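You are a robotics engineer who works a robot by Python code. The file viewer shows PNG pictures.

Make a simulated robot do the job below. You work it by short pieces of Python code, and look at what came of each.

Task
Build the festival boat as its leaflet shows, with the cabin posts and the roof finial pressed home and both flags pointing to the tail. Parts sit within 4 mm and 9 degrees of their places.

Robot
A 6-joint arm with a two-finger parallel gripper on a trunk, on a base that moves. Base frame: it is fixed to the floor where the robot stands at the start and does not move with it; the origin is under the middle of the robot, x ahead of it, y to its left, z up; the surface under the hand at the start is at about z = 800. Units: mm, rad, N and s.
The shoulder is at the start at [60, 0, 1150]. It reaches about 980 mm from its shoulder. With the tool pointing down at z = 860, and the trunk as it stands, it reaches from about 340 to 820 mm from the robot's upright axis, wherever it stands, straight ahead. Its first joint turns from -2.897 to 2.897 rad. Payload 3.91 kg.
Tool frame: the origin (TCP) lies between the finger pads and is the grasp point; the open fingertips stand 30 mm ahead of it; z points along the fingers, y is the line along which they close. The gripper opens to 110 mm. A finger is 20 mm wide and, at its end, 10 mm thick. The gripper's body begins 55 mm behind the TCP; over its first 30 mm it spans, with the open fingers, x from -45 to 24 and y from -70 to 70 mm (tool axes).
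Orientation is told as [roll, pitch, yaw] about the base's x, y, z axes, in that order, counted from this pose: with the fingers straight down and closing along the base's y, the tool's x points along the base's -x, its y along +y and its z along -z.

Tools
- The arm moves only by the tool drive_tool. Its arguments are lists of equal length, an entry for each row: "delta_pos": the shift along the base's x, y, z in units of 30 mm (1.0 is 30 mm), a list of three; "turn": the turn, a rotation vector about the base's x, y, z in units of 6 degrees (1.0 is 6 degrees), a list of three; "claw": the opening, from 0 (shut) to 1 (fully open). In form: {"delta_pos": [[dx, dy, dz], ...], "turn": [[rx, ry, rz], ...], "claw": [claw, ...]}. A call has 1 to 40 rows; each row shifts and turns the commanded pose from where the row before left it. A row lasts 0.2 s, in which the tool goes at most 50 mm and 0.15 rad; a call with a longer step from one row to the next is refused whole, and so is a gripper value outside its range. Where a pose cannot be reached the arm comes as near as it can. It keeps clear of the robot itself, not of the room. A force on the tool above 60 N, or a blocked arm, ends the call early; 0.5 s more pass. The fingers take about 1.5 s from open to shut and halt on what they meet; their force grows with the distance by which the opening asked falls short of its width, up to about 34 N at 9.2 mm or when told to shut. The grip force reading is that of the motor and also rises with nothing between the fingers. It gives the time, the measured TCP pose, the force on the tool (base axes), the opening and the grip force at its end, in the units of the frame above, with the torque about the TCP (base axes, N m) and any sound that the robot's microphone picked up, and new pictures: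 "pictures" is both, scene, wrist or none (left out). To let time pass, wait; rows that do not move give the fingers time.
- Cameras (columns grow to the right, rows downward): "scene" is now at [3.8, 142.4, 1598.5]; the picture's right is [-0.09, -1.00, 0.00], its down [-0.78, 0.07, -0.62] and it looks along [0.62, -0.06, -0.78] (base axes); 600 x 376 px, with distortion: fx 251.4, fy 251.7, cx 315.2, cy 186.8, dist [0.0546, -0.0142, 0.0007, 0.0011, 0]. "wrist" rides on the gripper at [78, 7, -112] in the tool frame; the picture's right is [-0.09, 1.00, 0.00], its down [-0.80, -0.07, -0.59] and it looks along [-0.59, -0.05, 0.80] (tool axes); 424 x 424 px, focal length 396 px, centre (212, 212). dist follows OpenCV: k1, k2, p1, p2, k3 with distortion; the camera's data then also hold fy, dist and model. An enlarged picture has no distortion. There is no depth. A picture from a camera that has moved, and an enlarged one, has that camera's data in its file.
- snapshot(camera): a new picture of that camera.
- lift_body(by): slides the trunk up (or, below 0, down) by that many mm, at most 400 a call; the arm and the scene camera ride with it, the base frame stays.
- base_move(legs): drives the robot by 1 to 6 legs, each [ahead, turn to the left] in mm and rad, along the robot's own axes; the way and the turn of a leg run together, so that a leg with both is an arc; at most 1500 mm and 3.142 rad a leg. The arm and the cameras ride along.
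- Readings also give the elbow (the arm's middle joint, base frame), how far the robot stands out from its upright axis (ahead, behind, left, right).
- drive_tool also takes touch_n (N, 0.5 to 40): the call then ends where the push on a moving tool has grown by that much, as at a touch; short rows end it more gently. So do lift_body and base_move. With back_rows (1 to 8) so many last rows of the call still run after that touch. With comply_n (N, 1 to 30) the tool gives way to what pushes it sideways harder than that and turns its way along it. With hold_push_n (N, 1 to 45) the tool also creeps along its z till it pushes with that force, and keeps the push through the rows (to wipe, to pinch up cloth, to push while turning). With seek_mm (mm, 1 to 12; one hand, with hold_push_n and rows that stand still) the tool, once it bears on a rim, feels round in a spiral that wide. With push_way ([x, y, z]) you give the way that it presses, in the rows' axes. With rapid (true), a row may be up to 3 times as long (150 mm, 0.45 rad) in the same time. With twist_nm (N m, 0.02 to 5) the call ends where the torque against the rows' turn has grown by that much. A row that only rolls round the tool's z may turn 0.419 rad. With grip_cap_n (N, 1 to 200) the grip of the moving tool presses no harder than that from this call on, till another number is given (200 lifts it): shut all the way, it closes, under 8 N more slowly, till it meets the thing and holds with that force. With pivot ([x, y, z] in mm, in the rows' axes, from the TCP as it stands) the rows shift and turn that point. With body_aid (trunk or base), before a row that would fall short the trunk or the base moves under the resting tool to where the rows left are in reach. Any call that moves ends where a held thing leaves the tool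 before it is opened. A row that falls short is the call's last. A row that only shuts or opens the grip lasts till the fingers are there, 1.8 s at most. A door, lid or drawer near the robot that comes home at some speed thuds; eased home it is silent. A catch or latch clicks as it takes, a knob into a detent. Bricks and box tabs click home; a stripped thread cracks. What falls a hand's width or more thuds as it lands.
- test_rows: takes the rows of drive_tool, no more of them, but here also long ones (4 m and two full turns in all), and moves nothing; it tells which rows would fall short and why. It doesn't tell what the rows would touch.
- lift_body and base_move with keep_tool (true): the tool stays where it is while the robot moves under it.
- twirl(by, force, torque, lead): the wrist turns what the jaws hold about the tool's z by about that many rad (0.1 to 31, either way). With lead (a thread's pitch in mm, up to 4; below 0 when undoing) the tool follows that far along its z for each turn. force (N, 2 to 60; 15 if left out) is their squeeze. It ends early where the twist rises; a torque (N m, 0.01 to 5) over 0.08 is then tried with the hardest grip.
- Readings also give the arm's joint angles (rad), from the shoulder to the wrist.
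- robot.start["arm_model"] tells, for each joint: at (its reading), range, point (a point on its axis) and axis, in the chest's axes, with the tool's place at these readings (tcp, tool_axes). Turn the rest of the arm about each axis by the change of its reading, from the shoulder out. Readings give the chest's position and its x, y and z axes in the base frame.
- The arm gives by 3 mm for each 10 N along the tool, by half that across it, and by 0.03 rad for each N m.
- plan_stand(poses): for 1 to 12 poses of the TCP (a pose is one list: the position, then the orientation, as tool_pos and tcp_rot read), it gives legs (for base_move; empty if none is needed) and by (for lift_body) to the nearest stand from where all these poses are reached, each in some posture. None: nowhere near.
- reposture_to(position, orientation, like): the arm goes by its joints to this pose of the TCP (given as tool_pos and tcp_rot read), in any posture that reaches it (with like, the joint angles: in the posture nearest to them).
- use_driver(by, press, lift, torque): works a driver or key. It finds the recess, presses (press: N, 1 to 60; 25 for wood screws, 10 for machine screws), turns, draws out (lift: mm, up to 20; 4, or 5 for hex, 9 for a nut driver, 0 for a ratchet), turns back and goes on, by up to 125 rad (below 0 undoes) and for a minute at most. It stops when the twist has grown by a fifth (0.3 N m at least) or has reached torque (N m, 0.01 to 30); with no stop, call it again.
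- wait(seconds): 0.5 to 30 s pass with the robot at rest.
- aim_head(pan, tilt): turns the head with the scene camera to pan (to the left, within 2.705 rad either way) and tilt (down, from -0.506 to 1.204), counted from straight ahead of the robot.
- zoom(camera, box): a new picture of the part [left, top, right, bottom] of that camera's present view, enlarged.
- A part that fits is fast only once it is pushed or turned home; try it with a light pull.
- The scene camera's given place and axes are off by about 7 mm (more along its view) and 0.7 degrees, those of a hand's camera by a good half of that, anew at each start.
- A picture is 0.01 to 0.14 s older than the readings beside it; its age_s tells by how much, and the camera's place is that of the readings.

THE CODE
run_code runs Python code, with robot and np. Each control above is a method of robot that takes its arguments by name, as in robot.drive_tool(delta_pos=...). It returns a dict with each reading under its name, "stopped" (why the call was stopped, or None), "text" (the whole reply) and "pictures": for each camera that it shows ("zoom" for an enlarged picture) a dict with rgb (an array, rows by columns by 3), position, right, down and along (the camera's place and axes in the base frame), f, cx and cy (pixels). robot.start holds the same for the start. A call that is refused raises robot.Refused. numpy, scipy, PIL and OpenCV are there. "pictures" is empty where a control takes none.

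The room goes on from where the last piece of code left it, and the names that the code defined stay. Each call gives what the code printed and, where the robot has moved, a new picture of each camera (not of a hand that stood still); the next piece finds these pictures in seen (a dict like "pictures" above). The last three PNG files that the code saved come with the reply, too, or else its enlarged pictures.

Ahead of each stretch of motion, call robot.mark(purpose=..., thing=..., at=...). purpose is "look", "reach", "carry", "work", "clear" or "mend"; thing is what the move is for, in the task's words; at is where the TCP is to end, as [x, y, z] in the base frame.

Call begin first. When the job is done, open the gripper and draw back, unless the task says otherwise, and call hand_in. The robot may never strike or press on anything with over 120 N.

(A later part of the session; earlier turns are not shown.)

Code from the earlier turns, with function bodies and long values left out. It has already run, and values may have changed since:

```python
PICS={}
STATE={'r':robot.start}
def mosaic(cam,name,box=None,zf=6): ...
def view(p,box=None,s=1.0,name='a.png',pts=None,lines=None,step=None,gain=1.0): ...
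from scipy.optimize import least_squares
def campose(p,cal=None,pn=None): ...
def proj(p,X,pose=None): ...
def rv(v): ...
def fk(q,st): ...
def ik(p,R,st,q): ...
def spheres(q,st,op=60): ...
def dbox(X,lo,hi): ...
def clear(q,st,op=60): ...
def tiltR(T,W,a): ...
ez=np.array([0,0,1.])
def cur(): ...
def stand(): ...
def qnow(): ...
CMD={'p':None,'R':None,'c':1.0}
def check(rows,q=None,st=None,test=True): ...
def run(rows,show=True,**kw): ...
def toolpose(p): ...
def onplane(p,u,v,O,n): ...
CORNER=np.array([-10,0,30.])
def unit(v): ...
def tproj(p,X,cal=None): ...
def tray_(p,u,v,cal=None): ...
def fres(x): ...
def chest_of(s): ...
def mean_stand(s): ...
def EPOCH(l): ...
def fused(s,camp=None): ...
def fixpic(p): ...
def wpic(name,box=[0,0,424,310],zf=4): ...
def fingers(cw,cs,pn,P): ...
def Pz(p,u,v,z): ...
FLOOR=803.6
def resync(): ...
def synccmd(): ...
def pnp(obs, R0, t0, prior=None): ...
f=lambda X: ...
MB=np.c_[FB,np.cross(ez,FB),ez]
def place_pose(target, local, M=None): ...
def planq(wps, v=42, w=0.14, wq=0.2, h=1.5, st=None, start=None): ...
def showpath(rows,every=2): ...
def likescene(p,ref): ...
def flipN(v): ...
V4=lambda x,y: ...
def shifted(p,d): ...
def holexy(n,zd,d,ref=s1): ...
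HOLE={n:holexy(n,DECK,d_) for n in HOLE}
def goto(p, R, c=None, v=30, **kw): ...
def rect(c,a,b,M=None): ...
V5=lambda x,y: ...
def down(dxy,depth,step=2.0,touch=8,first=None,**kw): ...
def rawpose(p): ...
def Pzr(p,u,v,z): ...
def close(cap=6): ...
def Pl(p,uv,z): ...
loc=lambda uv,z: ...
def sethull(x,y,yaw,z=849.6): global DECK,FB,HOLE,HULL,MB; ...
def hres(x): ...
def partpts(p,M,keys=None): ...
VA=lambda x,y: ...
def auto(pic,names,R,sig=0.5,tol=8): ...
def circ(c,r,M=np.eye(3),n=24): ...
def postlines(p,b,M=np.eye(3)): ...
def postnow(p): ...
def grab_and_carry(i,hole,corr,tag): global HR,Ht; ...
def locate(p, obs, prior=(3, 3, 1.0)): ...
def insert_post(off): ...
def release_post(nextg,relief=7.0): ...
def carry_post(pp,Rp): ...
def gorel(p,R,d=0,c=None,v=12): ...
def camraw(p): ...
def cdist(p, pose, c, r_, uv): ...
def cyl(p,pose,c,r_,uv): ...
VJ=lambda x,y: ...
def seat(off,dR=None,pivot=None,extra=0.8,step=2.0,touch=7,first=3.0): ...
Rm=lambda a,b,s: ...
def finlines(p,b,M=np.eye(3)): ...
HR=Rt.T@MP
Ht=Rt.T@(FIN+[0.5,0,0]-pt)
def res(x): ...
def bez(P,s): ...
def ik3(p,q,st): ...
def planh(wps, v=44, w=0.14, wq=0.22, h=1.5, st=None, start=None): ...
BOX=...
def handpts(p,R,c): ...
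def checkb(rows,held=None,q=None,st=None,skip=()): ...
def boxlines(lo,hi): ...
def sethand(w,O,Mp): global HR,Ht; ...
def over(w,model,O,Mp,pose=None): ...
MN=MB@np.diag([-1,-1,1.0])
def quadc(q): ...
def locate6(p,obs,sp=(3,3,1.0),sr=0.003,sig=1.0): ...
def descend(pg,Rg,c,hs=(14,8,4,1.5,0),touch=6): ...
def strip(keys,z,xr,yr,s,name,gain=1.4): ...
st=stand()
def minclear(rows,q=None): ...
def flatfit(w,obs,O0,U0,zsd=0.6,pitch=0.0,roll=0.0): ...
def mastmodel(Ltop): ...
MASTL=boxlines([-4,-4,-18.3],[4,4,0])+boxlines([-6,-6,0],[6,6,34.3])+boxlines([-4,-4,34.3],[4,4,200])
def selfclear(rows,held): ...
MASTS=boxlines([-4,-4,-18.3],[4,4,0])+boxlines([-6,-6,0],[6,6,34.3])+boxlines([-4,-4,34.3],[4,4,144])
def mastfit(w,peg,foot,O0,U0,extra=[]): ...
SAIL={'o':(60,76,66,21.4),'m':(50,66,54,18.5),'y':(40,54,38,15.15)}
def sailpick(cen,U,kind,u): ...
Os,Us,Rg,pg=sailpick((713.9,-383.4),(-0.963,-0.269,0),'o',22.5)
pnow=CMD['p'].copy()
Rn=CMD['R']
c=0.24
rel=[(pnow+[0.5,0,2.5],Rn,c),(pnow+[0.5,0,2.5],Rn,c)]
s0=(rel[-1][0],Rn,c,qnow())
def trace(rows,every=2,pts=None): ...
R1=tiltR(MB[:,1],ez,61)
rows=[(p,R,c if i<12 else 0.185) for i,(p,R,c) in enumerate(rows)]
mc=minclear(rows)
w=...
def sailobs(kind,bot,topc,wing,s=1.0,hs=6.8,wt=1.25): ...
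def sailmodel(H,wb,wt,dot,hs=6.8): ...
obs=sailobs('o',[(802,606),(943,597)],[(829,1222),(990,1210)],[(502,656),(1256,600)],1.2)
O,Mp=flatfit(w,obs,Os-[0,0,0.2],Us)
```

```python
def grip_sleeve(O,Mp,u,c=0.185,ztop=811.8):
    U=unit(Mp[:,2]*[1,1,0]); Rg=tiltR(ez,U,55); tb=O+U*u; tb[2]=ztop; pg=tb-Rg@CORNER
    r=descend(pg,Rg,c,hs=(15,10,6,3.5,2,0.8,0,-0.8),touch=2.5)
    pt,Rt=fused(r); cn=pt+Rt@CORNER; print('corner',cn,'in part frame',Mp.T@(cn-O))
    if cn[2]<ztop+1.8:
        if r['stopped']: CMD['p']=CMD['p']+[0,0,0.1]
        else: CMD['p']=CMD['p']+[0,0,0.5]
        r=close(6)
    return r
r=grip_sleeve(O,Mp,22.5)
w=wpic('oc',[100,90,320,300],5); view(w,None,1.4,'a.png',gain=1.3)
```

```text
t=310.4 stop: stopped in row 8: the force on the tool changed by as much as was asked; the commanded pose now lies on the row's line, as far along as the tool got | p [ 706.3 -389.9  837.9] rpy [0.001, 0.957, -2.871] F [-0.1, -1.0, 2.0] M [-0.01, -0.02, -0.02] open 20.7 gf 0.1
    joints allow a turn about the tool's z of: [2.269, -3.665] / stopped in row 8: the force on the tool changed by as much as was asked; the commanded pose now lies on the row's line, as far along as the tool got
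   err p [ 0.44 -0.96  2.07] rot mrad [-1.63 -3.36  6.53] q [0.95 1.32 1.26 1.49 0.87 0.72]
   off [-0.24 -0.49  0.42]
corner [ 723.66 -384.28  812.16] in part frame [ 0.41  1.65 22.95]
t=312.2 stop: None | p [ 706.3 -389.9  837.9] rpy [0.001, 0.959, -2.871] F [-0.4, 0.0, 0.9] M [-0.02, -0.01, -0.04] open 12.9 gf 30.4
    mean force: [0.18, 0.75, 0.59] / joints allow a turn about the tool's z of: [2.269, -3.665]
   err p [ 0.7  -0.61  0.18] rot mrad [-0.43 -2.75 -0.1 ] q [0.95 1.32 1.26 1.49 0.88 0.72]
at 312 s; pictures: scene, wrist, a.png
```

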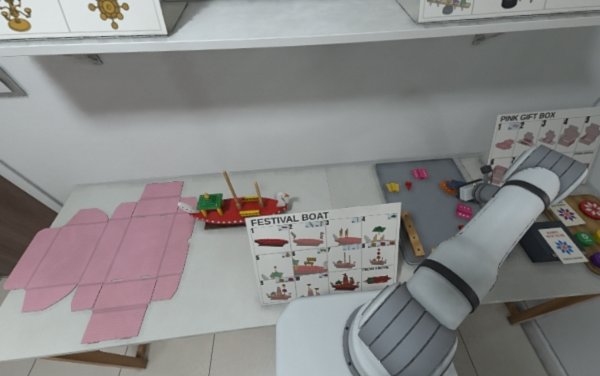

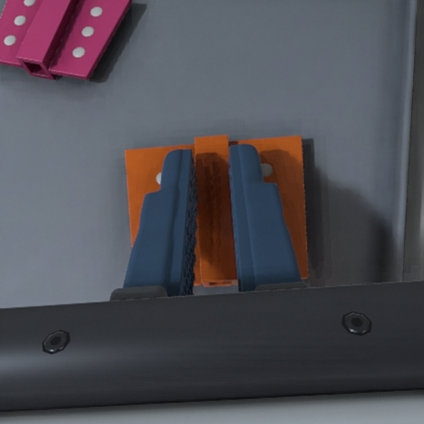

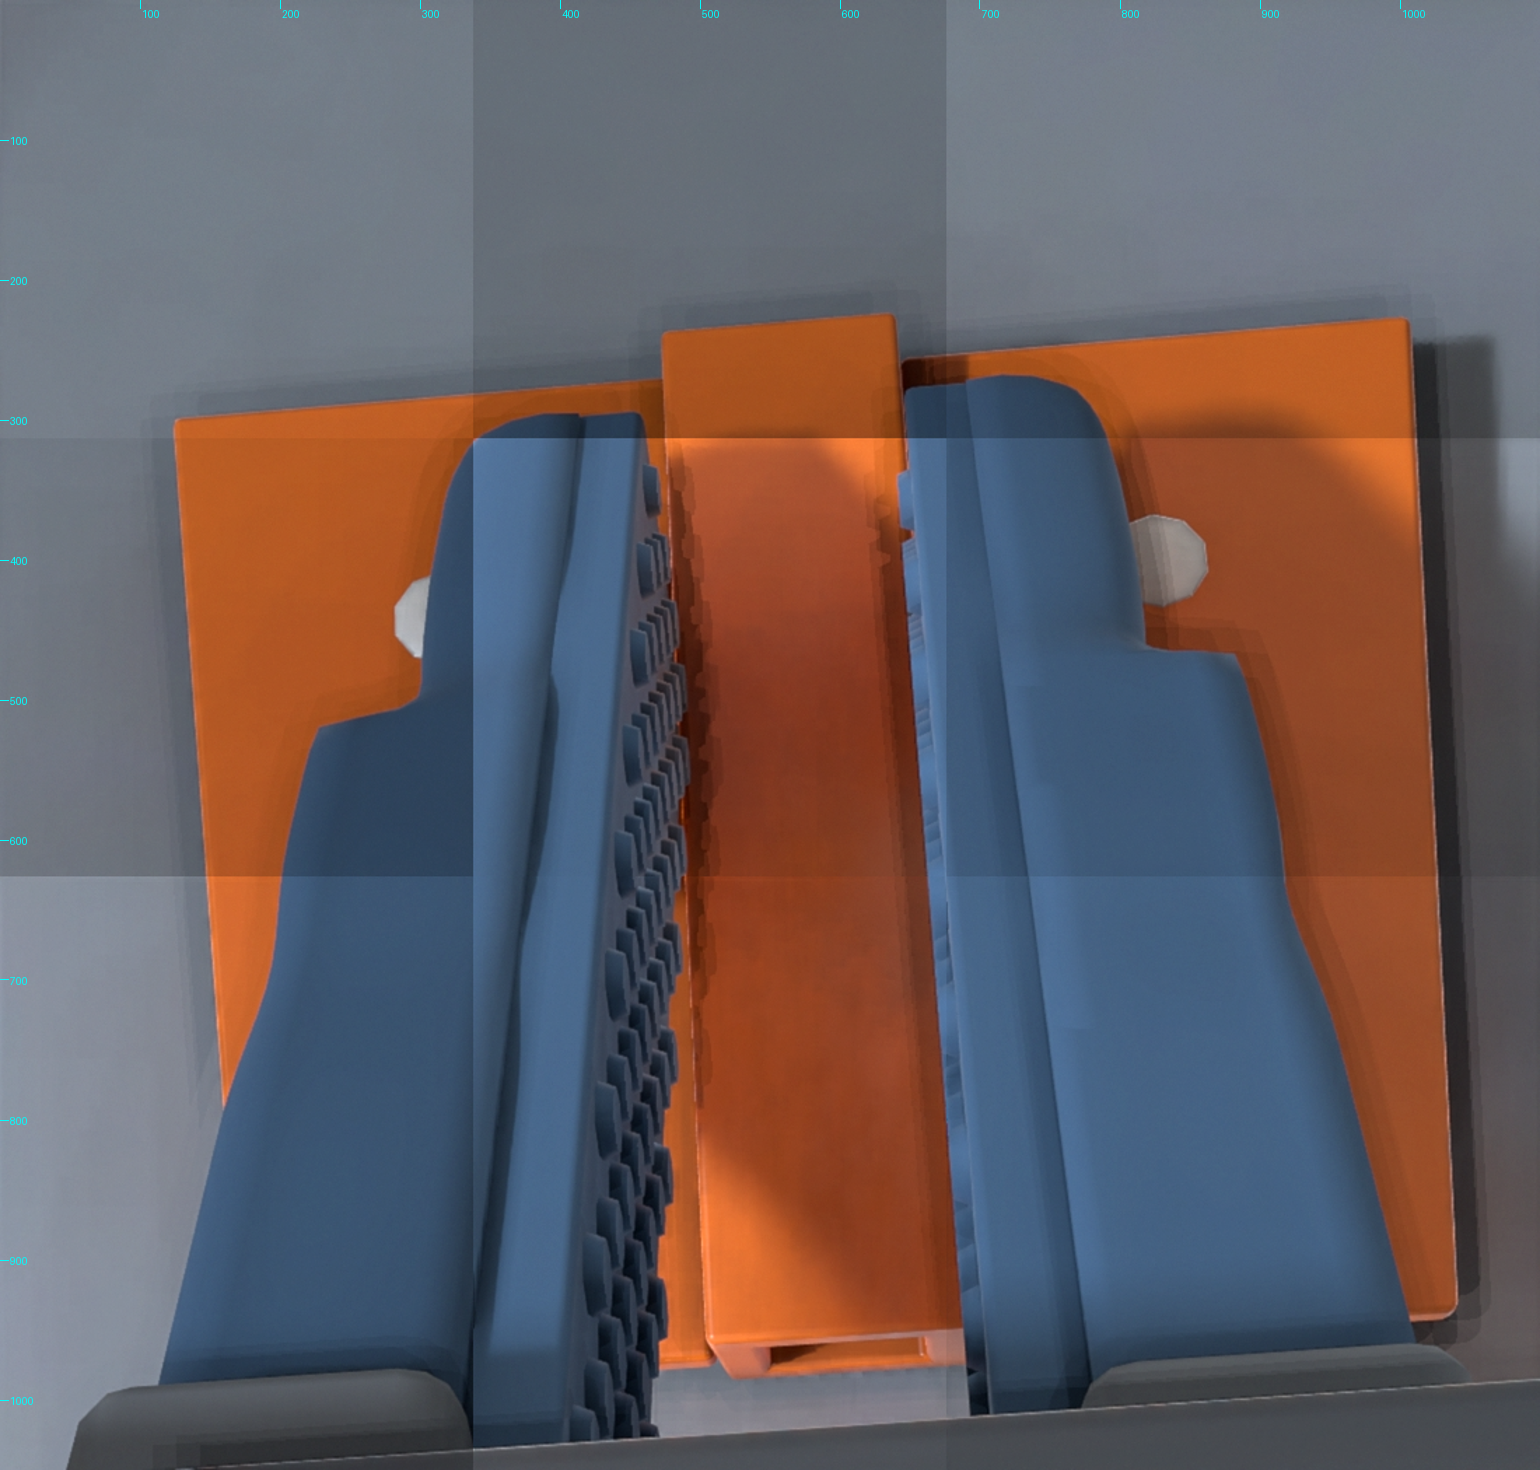

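```python
def sailmodel2(kind): return sailmodel(*SAIL[kind],hs=7.0)
obs=sailobs('o',[(661,333),(895,313)],[(705,1345),None],[(173,420),(1410,317)],1.4,hs=7.0,wt=1.5)+[((33,1.5,60),np.array((1459,1311))/1.4)]
O,Mp=flatfit(w,obs,O,unit(Mp[:,2]),zsd=0.5); sethand(w,O,Mp)
view(w,None,1.2,'a.png',gain=1.3,lines=over(w,sailmodel2('o'),O,Mp))
TOPM=HOLE['hM']+[0,0,202]; TOPF=HOLE['hF']+[0,0,142]
BOX['main']=([645.5,450,849],[657.5,462,1052])
NB=np.array([1.0,-0.7,0.0])
ph,Rh=place_pose(TOPM+[0,0,8]+NB,[0,0,0],MN)
resync(); p_=CMD['p']
def heldsail(kind): H,wb,wt,_=SAIL[kind]; return [(a*(wb if u==0 else wt)/2,0,u) for a in(-1,-0.5,0,0.5,1) for u in(0,H)]+[(0,t,u) for t in(-7,7) for u in(0,H)]
rows=planh([('l',p_+[0,0,28],None,0.0,None,None,20),('h',[p_+[-20,20,160],[660,-50,1040],[625,330,1140],ph+[0,0,35]],Rh,0.0,(0.03,0.93)),('l',ph,Rh,0.0,None,None,22)])
q=check(rows); checkb(rows,heldsail('o')); trace(rows,2,[(0,0,0)])
dn=[(ph-[0,0,z],Rh,0.0) for z in np.linspace(0,176,12)]
check(dn,q,test=False); checkb(dn,q=q,skip=('main',))
```

```text
flatfit [-0.3  -0.37 -0.6  -0.21] res px [-0.6 -0.   0.3 -0.   0.4  0.4 -0.5 -0.5  0.5 -1.2 -0.2  0.9]
Ht [ 0.69  0.08 49.73]
[[-0.    0.82 -0.57]
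 [ 1.   -0.   -0.  ]
 [-0.   -0.57 -0.82]]
rows 29 end q [-0.84  0.51  1.89 -1.01  0.54  1.68] lim 0.54 dq 0.15 err 0.0 minbend 0.54 {'shelf': 41, 'leaf2': 55}
  test: every row is in reach
  near: {'table': (17, 0), 'main': (22, 28), 'part-table': (6, 0), 'part-main': (7, 28)}
0 [ 706. -389.  845.] [ 0.79  0.22 -0.57] [1.48 0.88 0.72] {} [array([ 745., -378.,  817.])]
2 [ 701. -377.  894.] [ 0.75  0.24 -0.61] [1.39 0.87 0.76] {} [array([ 739., -365.,  864.])]
4 [ 691. -328.  942.] [ 0.6   0.32 -0.74] [1.11 0.83 0.86] {} [array([ 721., -312.,  906.])]
6 [ 682. -260.  977.] [ 0.42  0.35 -0.84] [0.85 0.8  0.95] {} [array([ 703., -242.,  936.])]
8 [ 674. -184. 1005.] [ 0.25  0.33 -0.91] [0.63 0.77 1.03] {} [array([ 686., -167.,  960.])]
10 [ 666. -108. 1028.] [ 0.11  0.26 -0.96] [0.43 0.75 1.1 ] {} [array([672., -94., 980.])]
12 [ 659.  -35. 1047.] [ 0.03  0.17 -0.99] [0.26 0.73 1.16] {} [array([661., -26., 998.])]
14 [ 653.   36. 1064.] [ 0.01  0.06 -1.  ] [0.09 0.71 1.21] {'shelf': 42} [array([ 653.,   40., 1014.])]
16 [ 647.  105. 1080.] [ 0.04 -0.04 -1.  ] [-0.07  0.69  1.27] {'shelf': 44} [array([ 649.,  104., 1030.])]
18 [ 641.  175. 1094.] [ 0.13 -0.11 -0.99] [-0.23  0.67  1.33] {} [array([ 647.,  170., 1045.])]
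20 [ 636.  245. 1108.] [ 0.24 -0.14 -0.96] [-0.4   0.64  1.38] {} [array([ 648.,  238., 1060.])]
22 [ 631.  317. 1121.] [ 0.38 -0.13 -0.92] [-0.59  0.62  1.45] {} [array([ 649.,  310., 1075.])]
24 [ 627.  389. 1131.] [ 0.51 -0.07 -0.85] [-0.81  0.59  1.52] {} [array([ 652.,  385., 1088.])]
26 [ 624.  452. 1126.] [ 0.57  0.   -0.82] [-0.92  0.57  1.58] {} [array([ 652.,  452., 1085.])]
28 [ 624.  455. 1101.] [ 0.57  0.   -0.82] [-1.    0.54  1.68] {'main': 22} [array([ 652.,  455., 1060.])]
rows 12 end q [-0.84  0.86  1.88 -1.64  0.45  2.39] lim 0.61 dq 0.07 err 0.0 minbend 0.45 {'leaf': 35}
  near: {'cabin': (30, 11), 'railN': (25, 11), 'fore': (23, 11)}
at 312 s; pictures: scene, wrist, a.png
```

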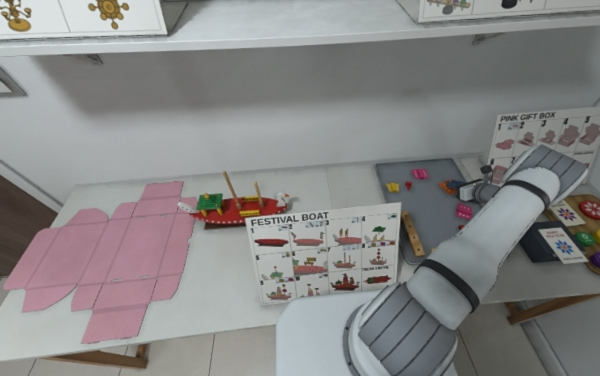

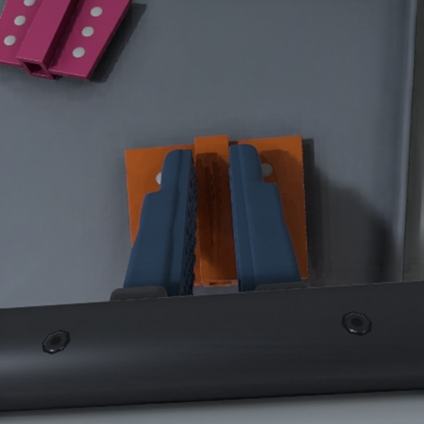

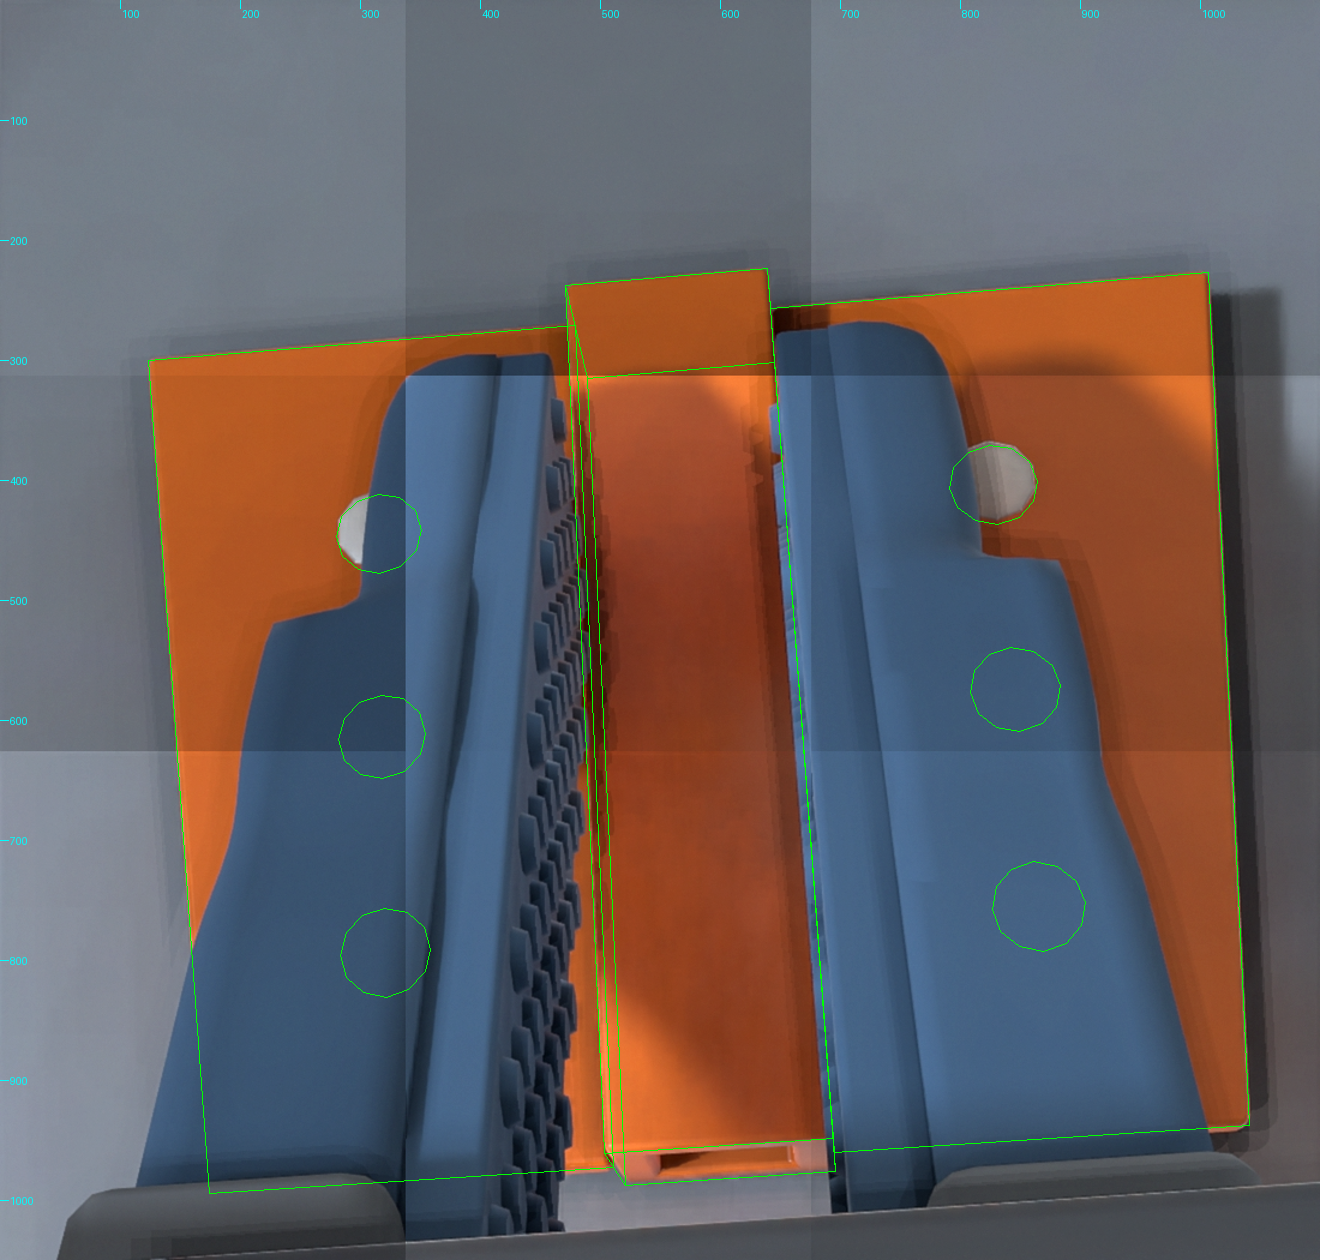

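```python
def refit(w,obs,O,Mp):
    pt,Rt=w['tool']; z=0.5*((pt+Rt@CORNER)[2]-1.6)+0.5*(FLOOR+7); print('axis z',z)
    O,Mp=flatfit(w,obs,[O[0],O[1],z],unit(Mp[:,2]),zsd=0.03); sethand(w,O,Mp); return O,Mp
O,Mp=refit(w,obs,O,Mp)
ph,Rh=place_pose(TOPM+[0,0,8]+NB,[0,0,0],MN)
rows=planh([('l',p_+[0,0,28],None,0.0,None,None,20),('h',[p_+[-20,20,160],[660,-50,1040],[625,330,1140],ph+[0,0,35]],Rh,0.0,(0.03,0.93)),('l',ph,Rh,0.0,None,None,22)])
check(rows)
robot.mark(purpose='carry',thing='orange sail',at=[float(x) for x in ph-[0,0,176]])
r=run(rows)
w=wpic('od',[0,0,424,300],4); sP=mosaic('scene','sS1',[170,100,290,235]); likescene(sP,PICS['sD'])
O,Mp=postnow(w); print(O,Mp)
def mastm(Lt): return boxlines([-4,-4,34],[4,4,Lt-1.7])+[np.array([[a*2.5,b_*2.5,Lt] for a,b_ in[(1,1),(1,-1),(-1,-1),(-1,1),(1,1)]])]
view(w,None,1.0,'a.png',lines=over(w,sailmodel2('o'),O,Mp)+over(w,mastm(202),HOLE['hM'],MB)+over(w,mastm(142),HOLE['hF'],MB),gain=1.2); view(sP,None,1.6,'b.png',gain=1.2,lines=over(sP,sailmodel2('o'),O,Mp,campose(sP))+over(sP,mastm(202),HOLE['hM'],MB,campose(sP)))
```

```text
axis z 810.7481404027884
flatfit [-0.29 -0.08 -0.01 -0.01] res px [-1.6 -1.8  0.3 -1.8 -0.6  2.9 -3.3 -1.9  2.4 -2.9  2.1  3.2]
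Ht [ 1.19  0.08 49.01]
[[-0.    0.82 -0.57]
 [ 1.   -0.   -0.  ]
 [-0.   -0.57 -0.82]]
rows 29 end q [-0.83  0.51  1.89 -1.01  0.53  1.68] lim 0.54 dq 0.15 err 0.0 minbend 0.53 {'shelf': 41, 'leaf2': 55}
  test: every row is in reach
t=318.3 stop: None | p [ 626.2  456.  1101.9] rpy [0.002, -0.608, 0.006] F [-0.8, -0.3, -0.3] M [0.02, 0.02, -0.03] open 12.9 gf 30.9
    joints allow a turn about the tool's z of: [1.222, -4.712]
   err p [0.93 1.03 1.51] rot mrad [ 2.74  4.24 -1.14] q [-0.83  0.51  1.88 -0.99  0.54  1.67]
[ 652.75  455.65 1059.81] [[-0.01 -1.    0.  ]
 [ 1.   -0.01 -0.  ]
 [ 0.    0.    1.  ]]
at 318 s; pictures: scene, wrist, a.png, b.png
```

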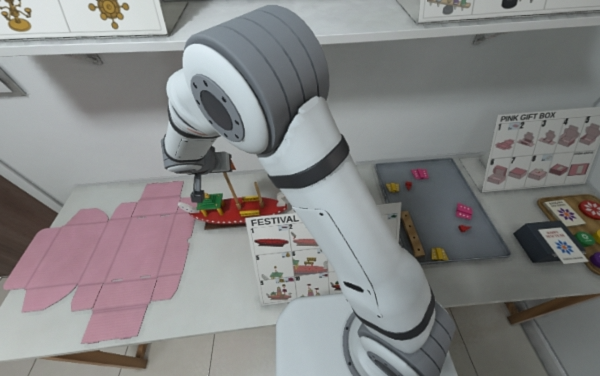

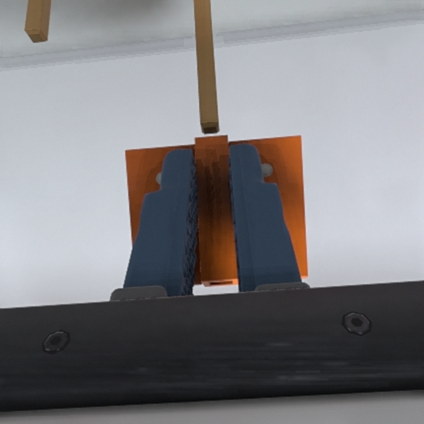

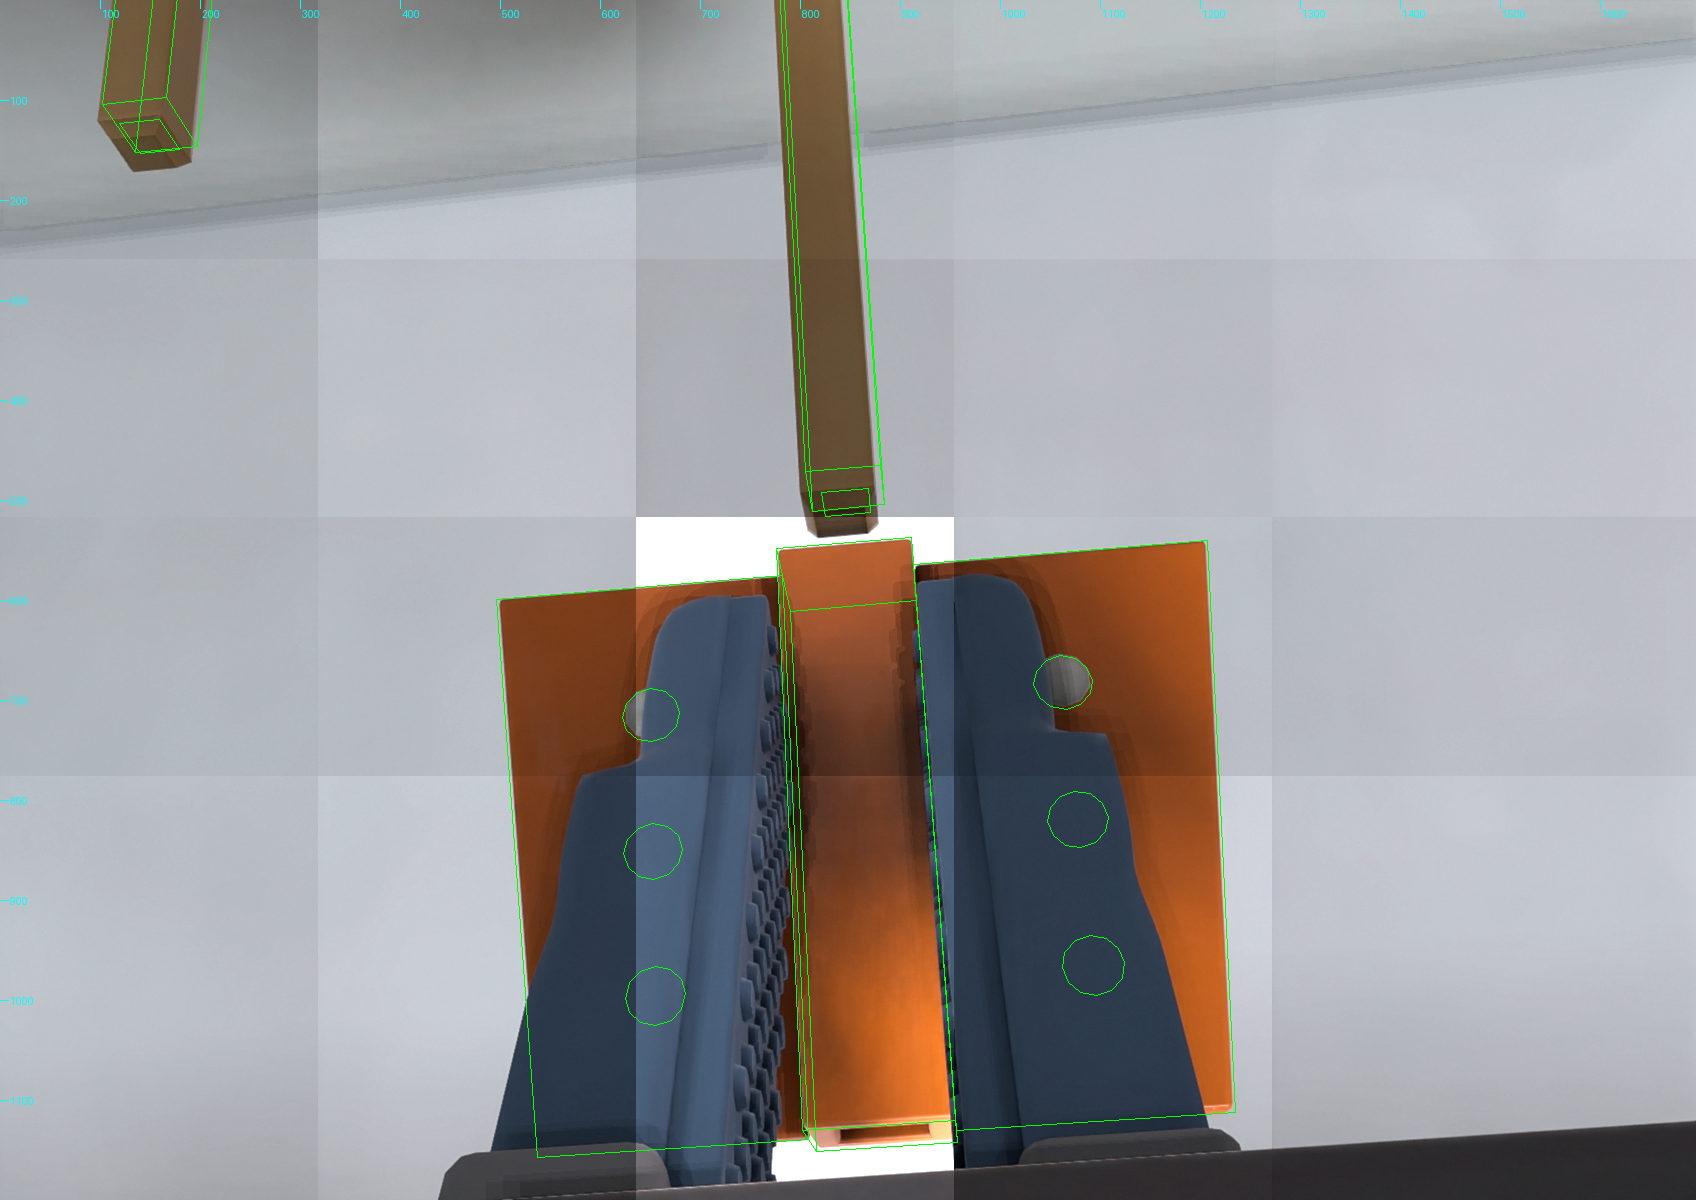

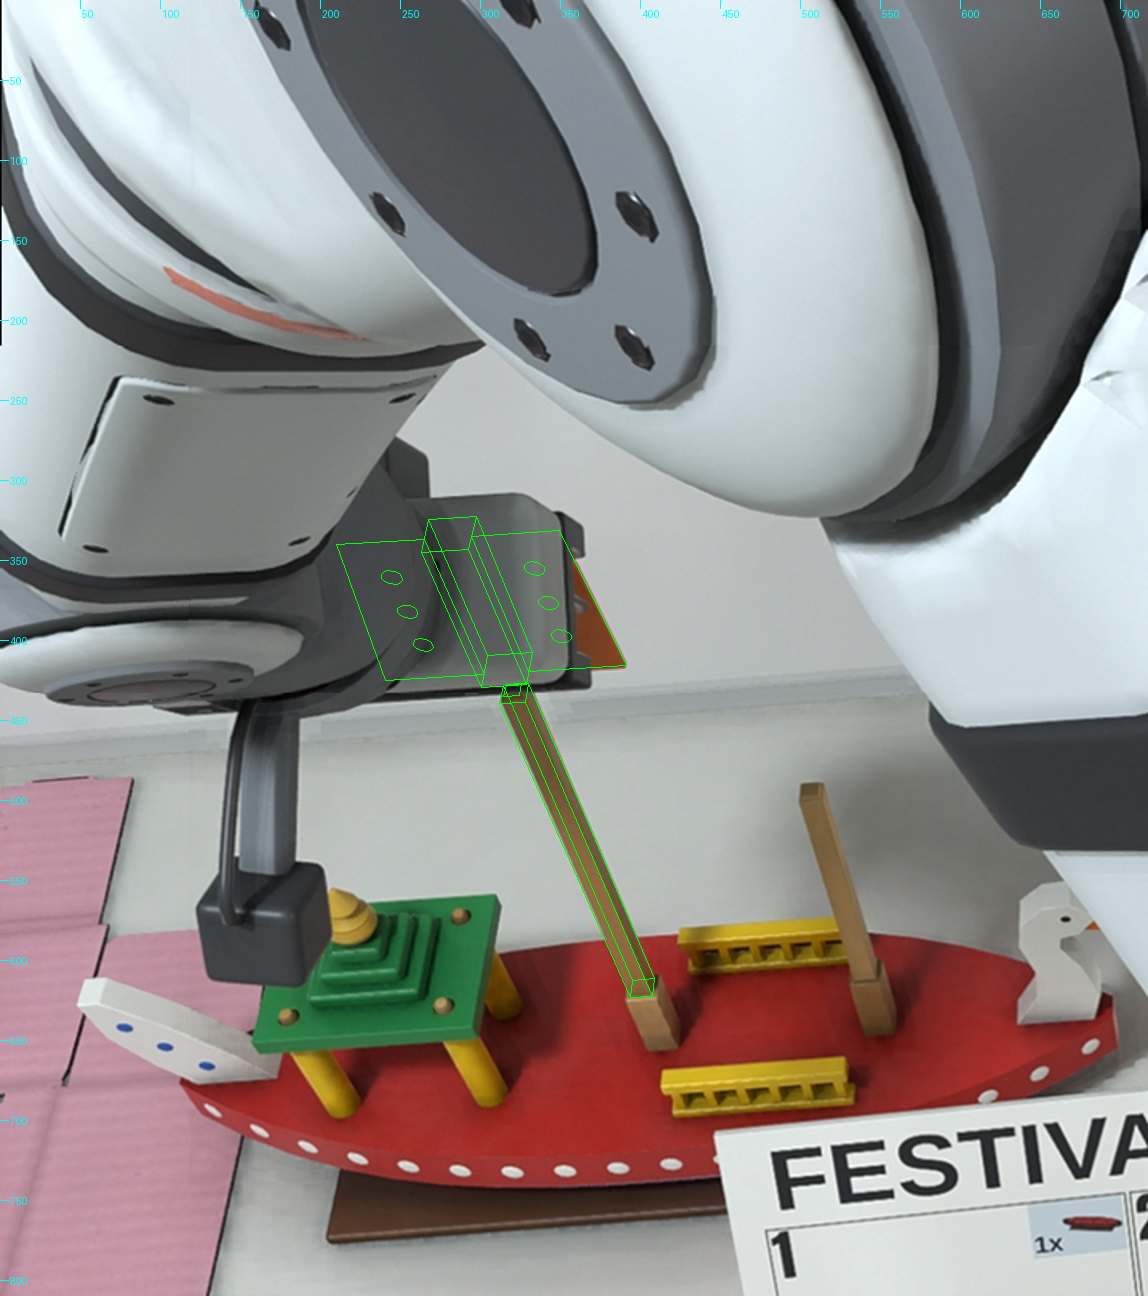

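```python
wz=wpic('od2',[176,100,247,171],6)
view(wz,None,2.6,'a.png',gain=1.5,lines=over(wz,mastm(203)[-1:],HOLE['hM'],MB))
view(sP,[295,385,405,465],14,'b.png',gain=1.5,lines=over(sP,sailmodel2('o')[6:8],O,Mp,campose(sP)),step=10)
view(PICS['sO5'],[300,235,345,290],20,'c.png',gain=1.3,lines=over(PICS['sO5'],mastm(203),HOLE['hM'],MB,campose(PICS['sO5'])),step=10)
```

```text
at 318 s; pictures: a.png, b.png, c.png
```

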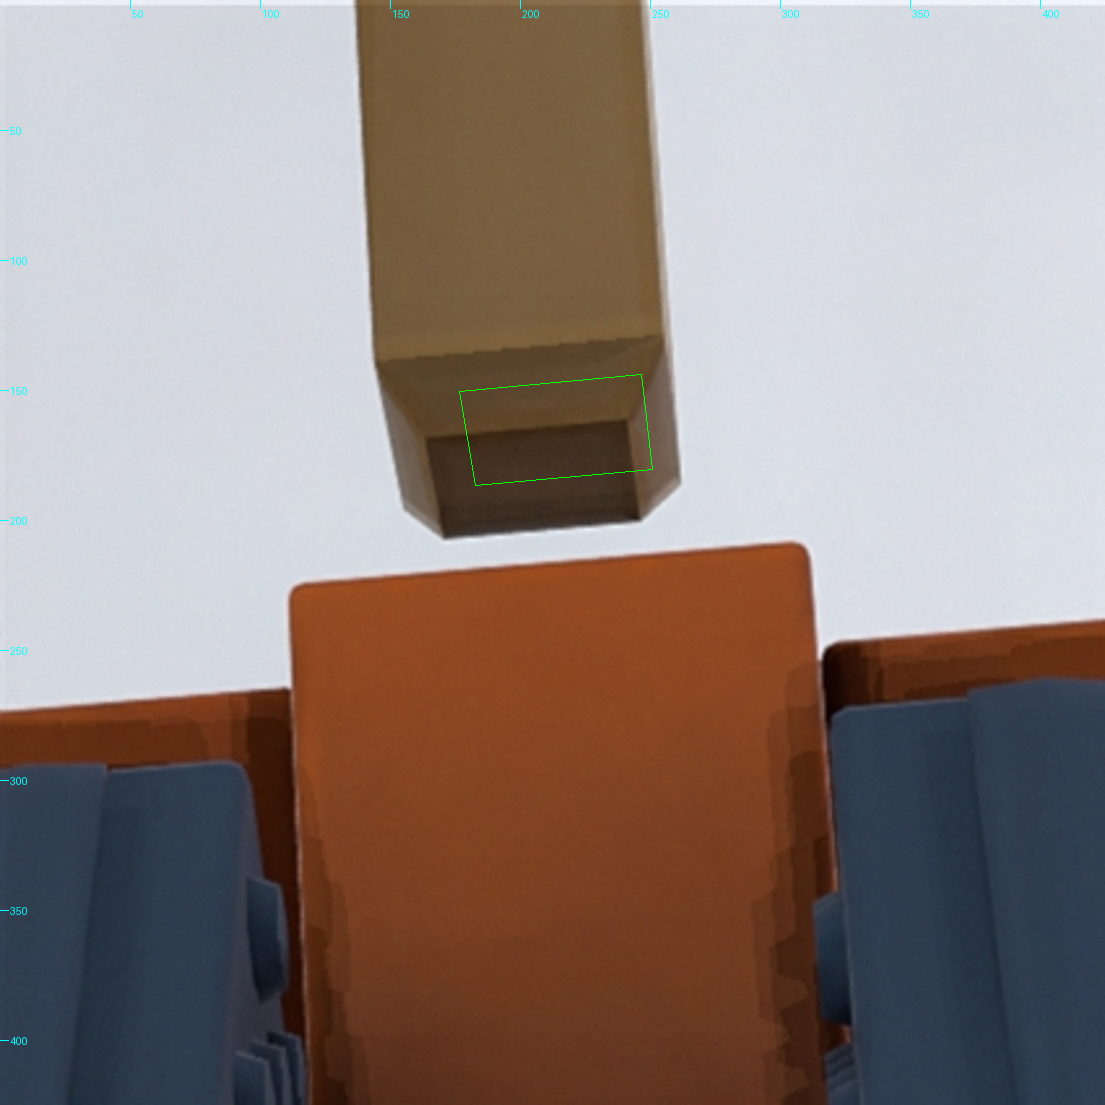

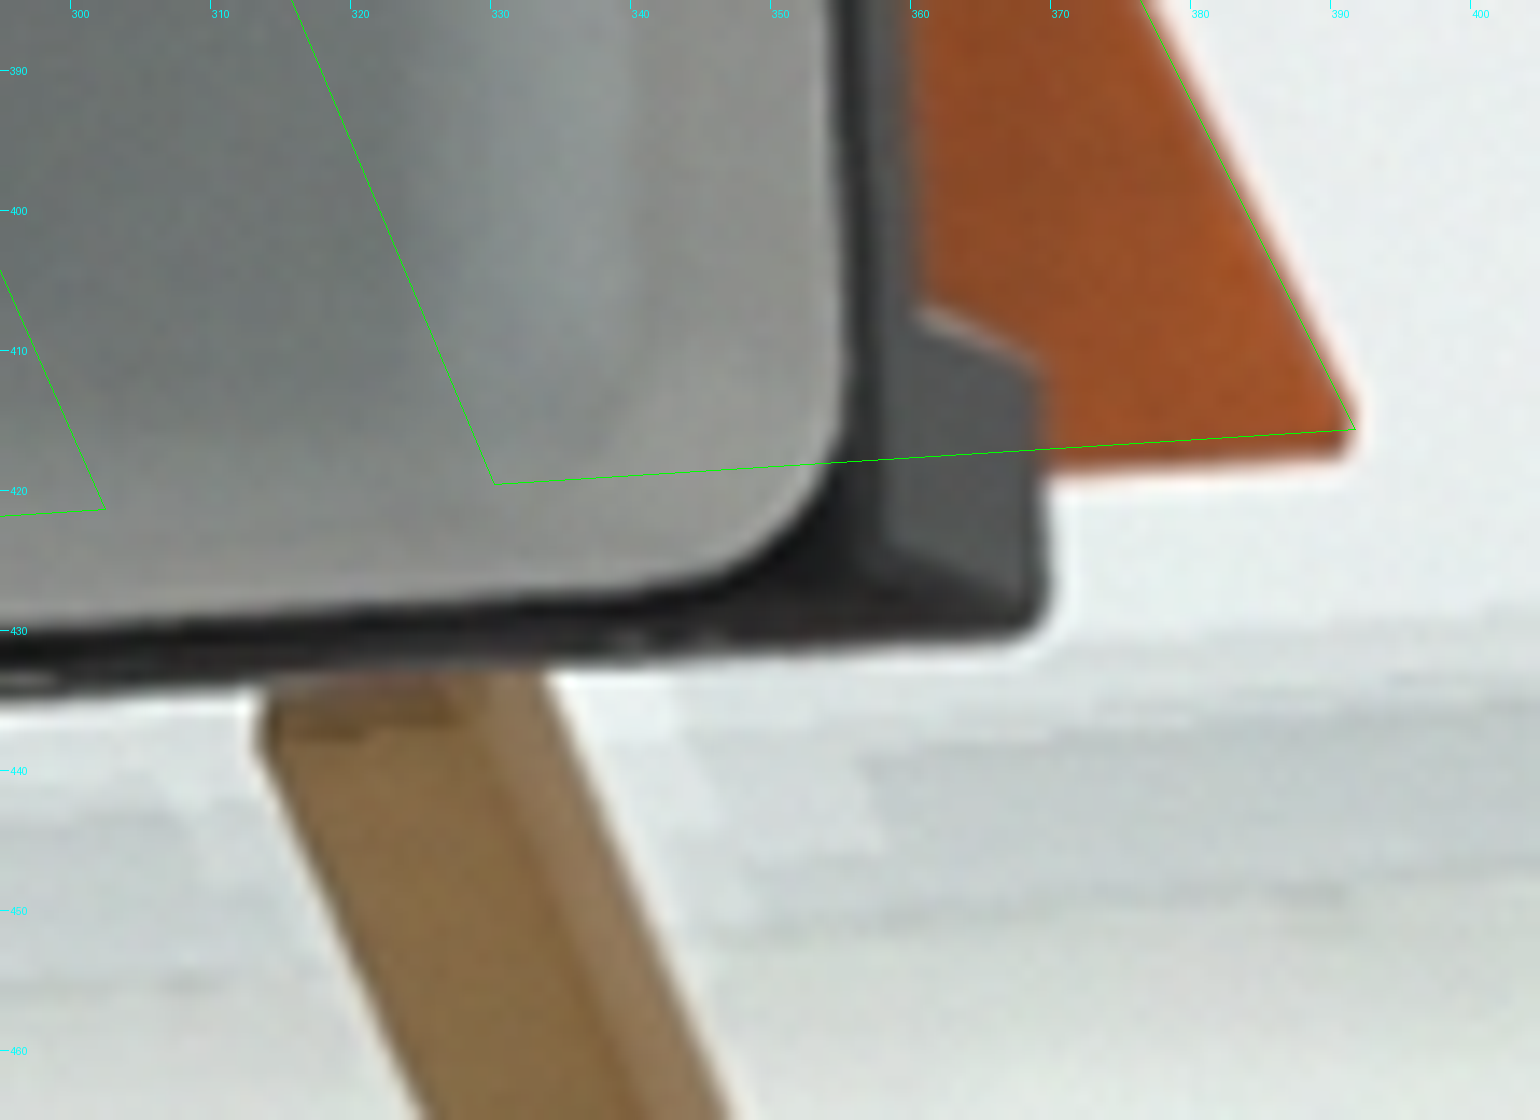

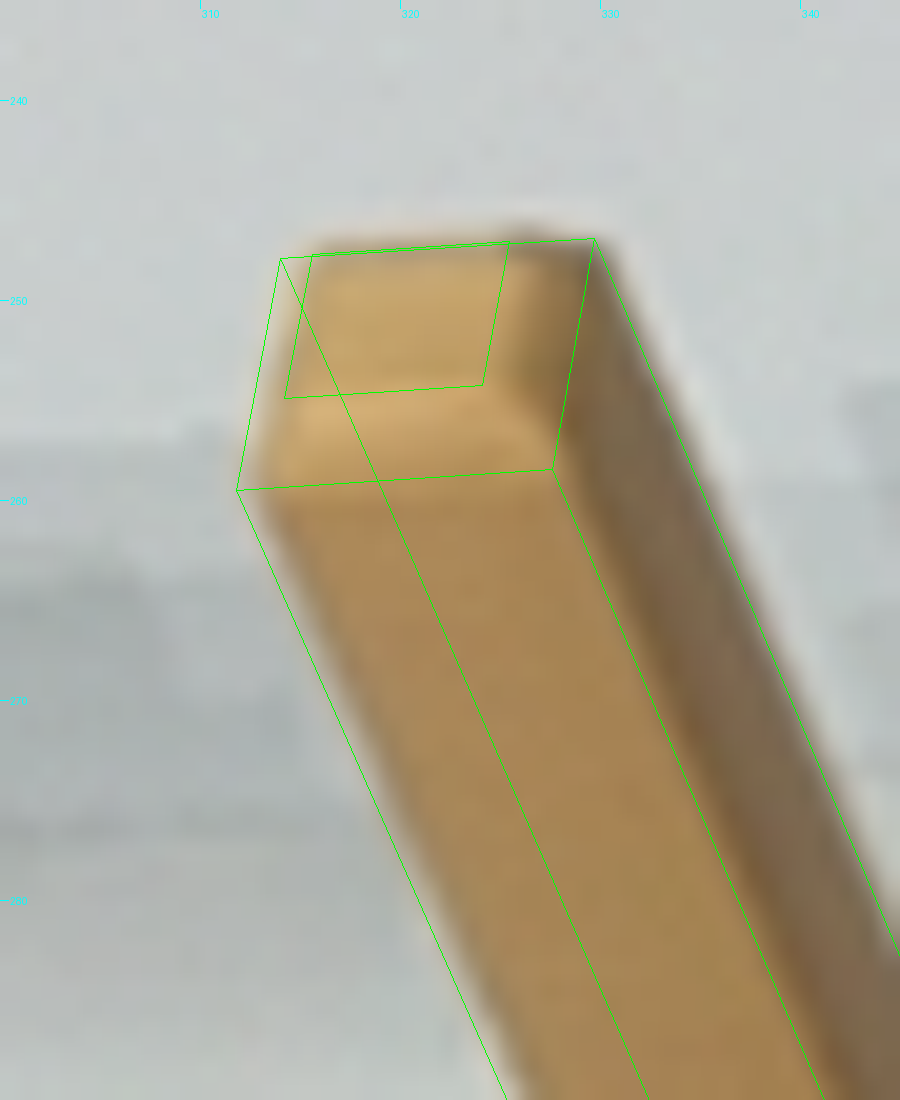

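```python
TOPM=HOLE['hM']+[0,0,203]; TOPF=HOLE['hF']+[0,0,143]
uvw=quadc(np.array([(426,437),(627,419),(640,520),(444,539)])/2.6)
cm=TOPM+MB@[-4,-4,-1.7]; reg=np.array([313.0,438.3])-proj(sP,cm)[0]; print('mast corner offset in scene',reg)
O,Mp=postnow(wz)
def sres(d):
    a=proj(sP,O+d+Mp@np.array([-35,1.5,0]))[0]+reg; e1=a[1]-417.9
    b1,b2=proj(sP,[O+d+Mp@np.array([-38,-1.5,0]),O+d+Mp@np.array([-33,-1.5,60])])+reg
    e2=b1[0]+(b2[0]-b1[0])*(400-b1[1])/(b2[1]-b1[1])-384.4
    return e1,e2
def res(d):
    o,R=rawpose(wz); return np.r_[(proj(wz,TOPM,(o+d,R))[0]-uvw)/1.0,np.array(sres(d))/0.6,d[2]/1.0,(d[0]+1.5)/1.5]
s=least_squares(res,np.zeros(3)); print(s.x,s.fun.round(2),np.sqrt(np.diag(np.linalg.inv(s.jac.T@s.jac))))
print('sail bottom minus mast top',O+s.x-TOPM)
```

```text
mast corner offset in scene [ 1.09 -0.31]
[-1.24  0.76 -0.7 ] [-0.22 -0.33  1.71  0.89 -0.7   0.17] [0.48 0.07 0.3 ]
sail bottom minus mast top [0.05 0.48 6.51]
at 318 s; pictures: none, as the robot has not moved
```

```python
def thread(off,slide,drift=(0,0),extra=1.8,touch=7):
    # off: to the mast's top; slide: on from there to the seat
    p=CMD['p'].copy();R=CMD['R'];h=-off[2];tot=h+slide
    zs=[min(2.5,h/2),h-1.5,h+0.5,h+2.5,h+5.5]
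    if slide>16: zs+=list(np.linspace(h+5.5,tot-4,int(np.ceil((slide-9.5)/10))+1)[1:])
    zs+=[tot-1.5,tot+0.3,tot+extra]
    rows=[(p+[off[0]+drift[0]*max(0,z-h)/slide,off[1]+drift[1]*max(0,z-h)/slide,-z],R,0.0) for z in zs]
    p0=fused(STATE['r'])[0]; r=run(rows,touch_n=touch); p1=fused(r)[0]
    if r['stopped']: CMD['p']=np.array([p[0]+off[0],p[1]+off[1],p[2]+p1[2]-p0[2]]); CMD['R']=R
    print('   moved',p1-p0,'wanted',-tot); return r
r=thread([-0.05,-0.45,-6.5],168,drift=(0.5,-0.5))
w=wpic('oe',[60,40,360,300],4); O,Mp=postnow(w); print(O)
view(w,None,1.2,'a.png',lines=over(w,sailmodel2('o'),O,Mp),gain=1.4)
```

```text
t=326.8 stop: None | p [625.1 455.2 925.7] rpy [0.0, -0.613, 0.005] F [-1.2, -0.3, 4.0] M [-0.05, -0.08, 0.0] open 12.9 gf 29.6
    joints allow a turn about the tool's z of: [0.524, -5.411]
   err p [-0.63  1.18  1.61] rot mrad [ 1.13 -0.77 -3.28] q [-0.84  0.85  1.88 -1.63  0.45  2.38]
   moved [  -0.16    0.22 -174.9 ] wanted -174.5
[652.8  455.7  885.37]
at 327 s; pictures: scene, wrist, a.png
```

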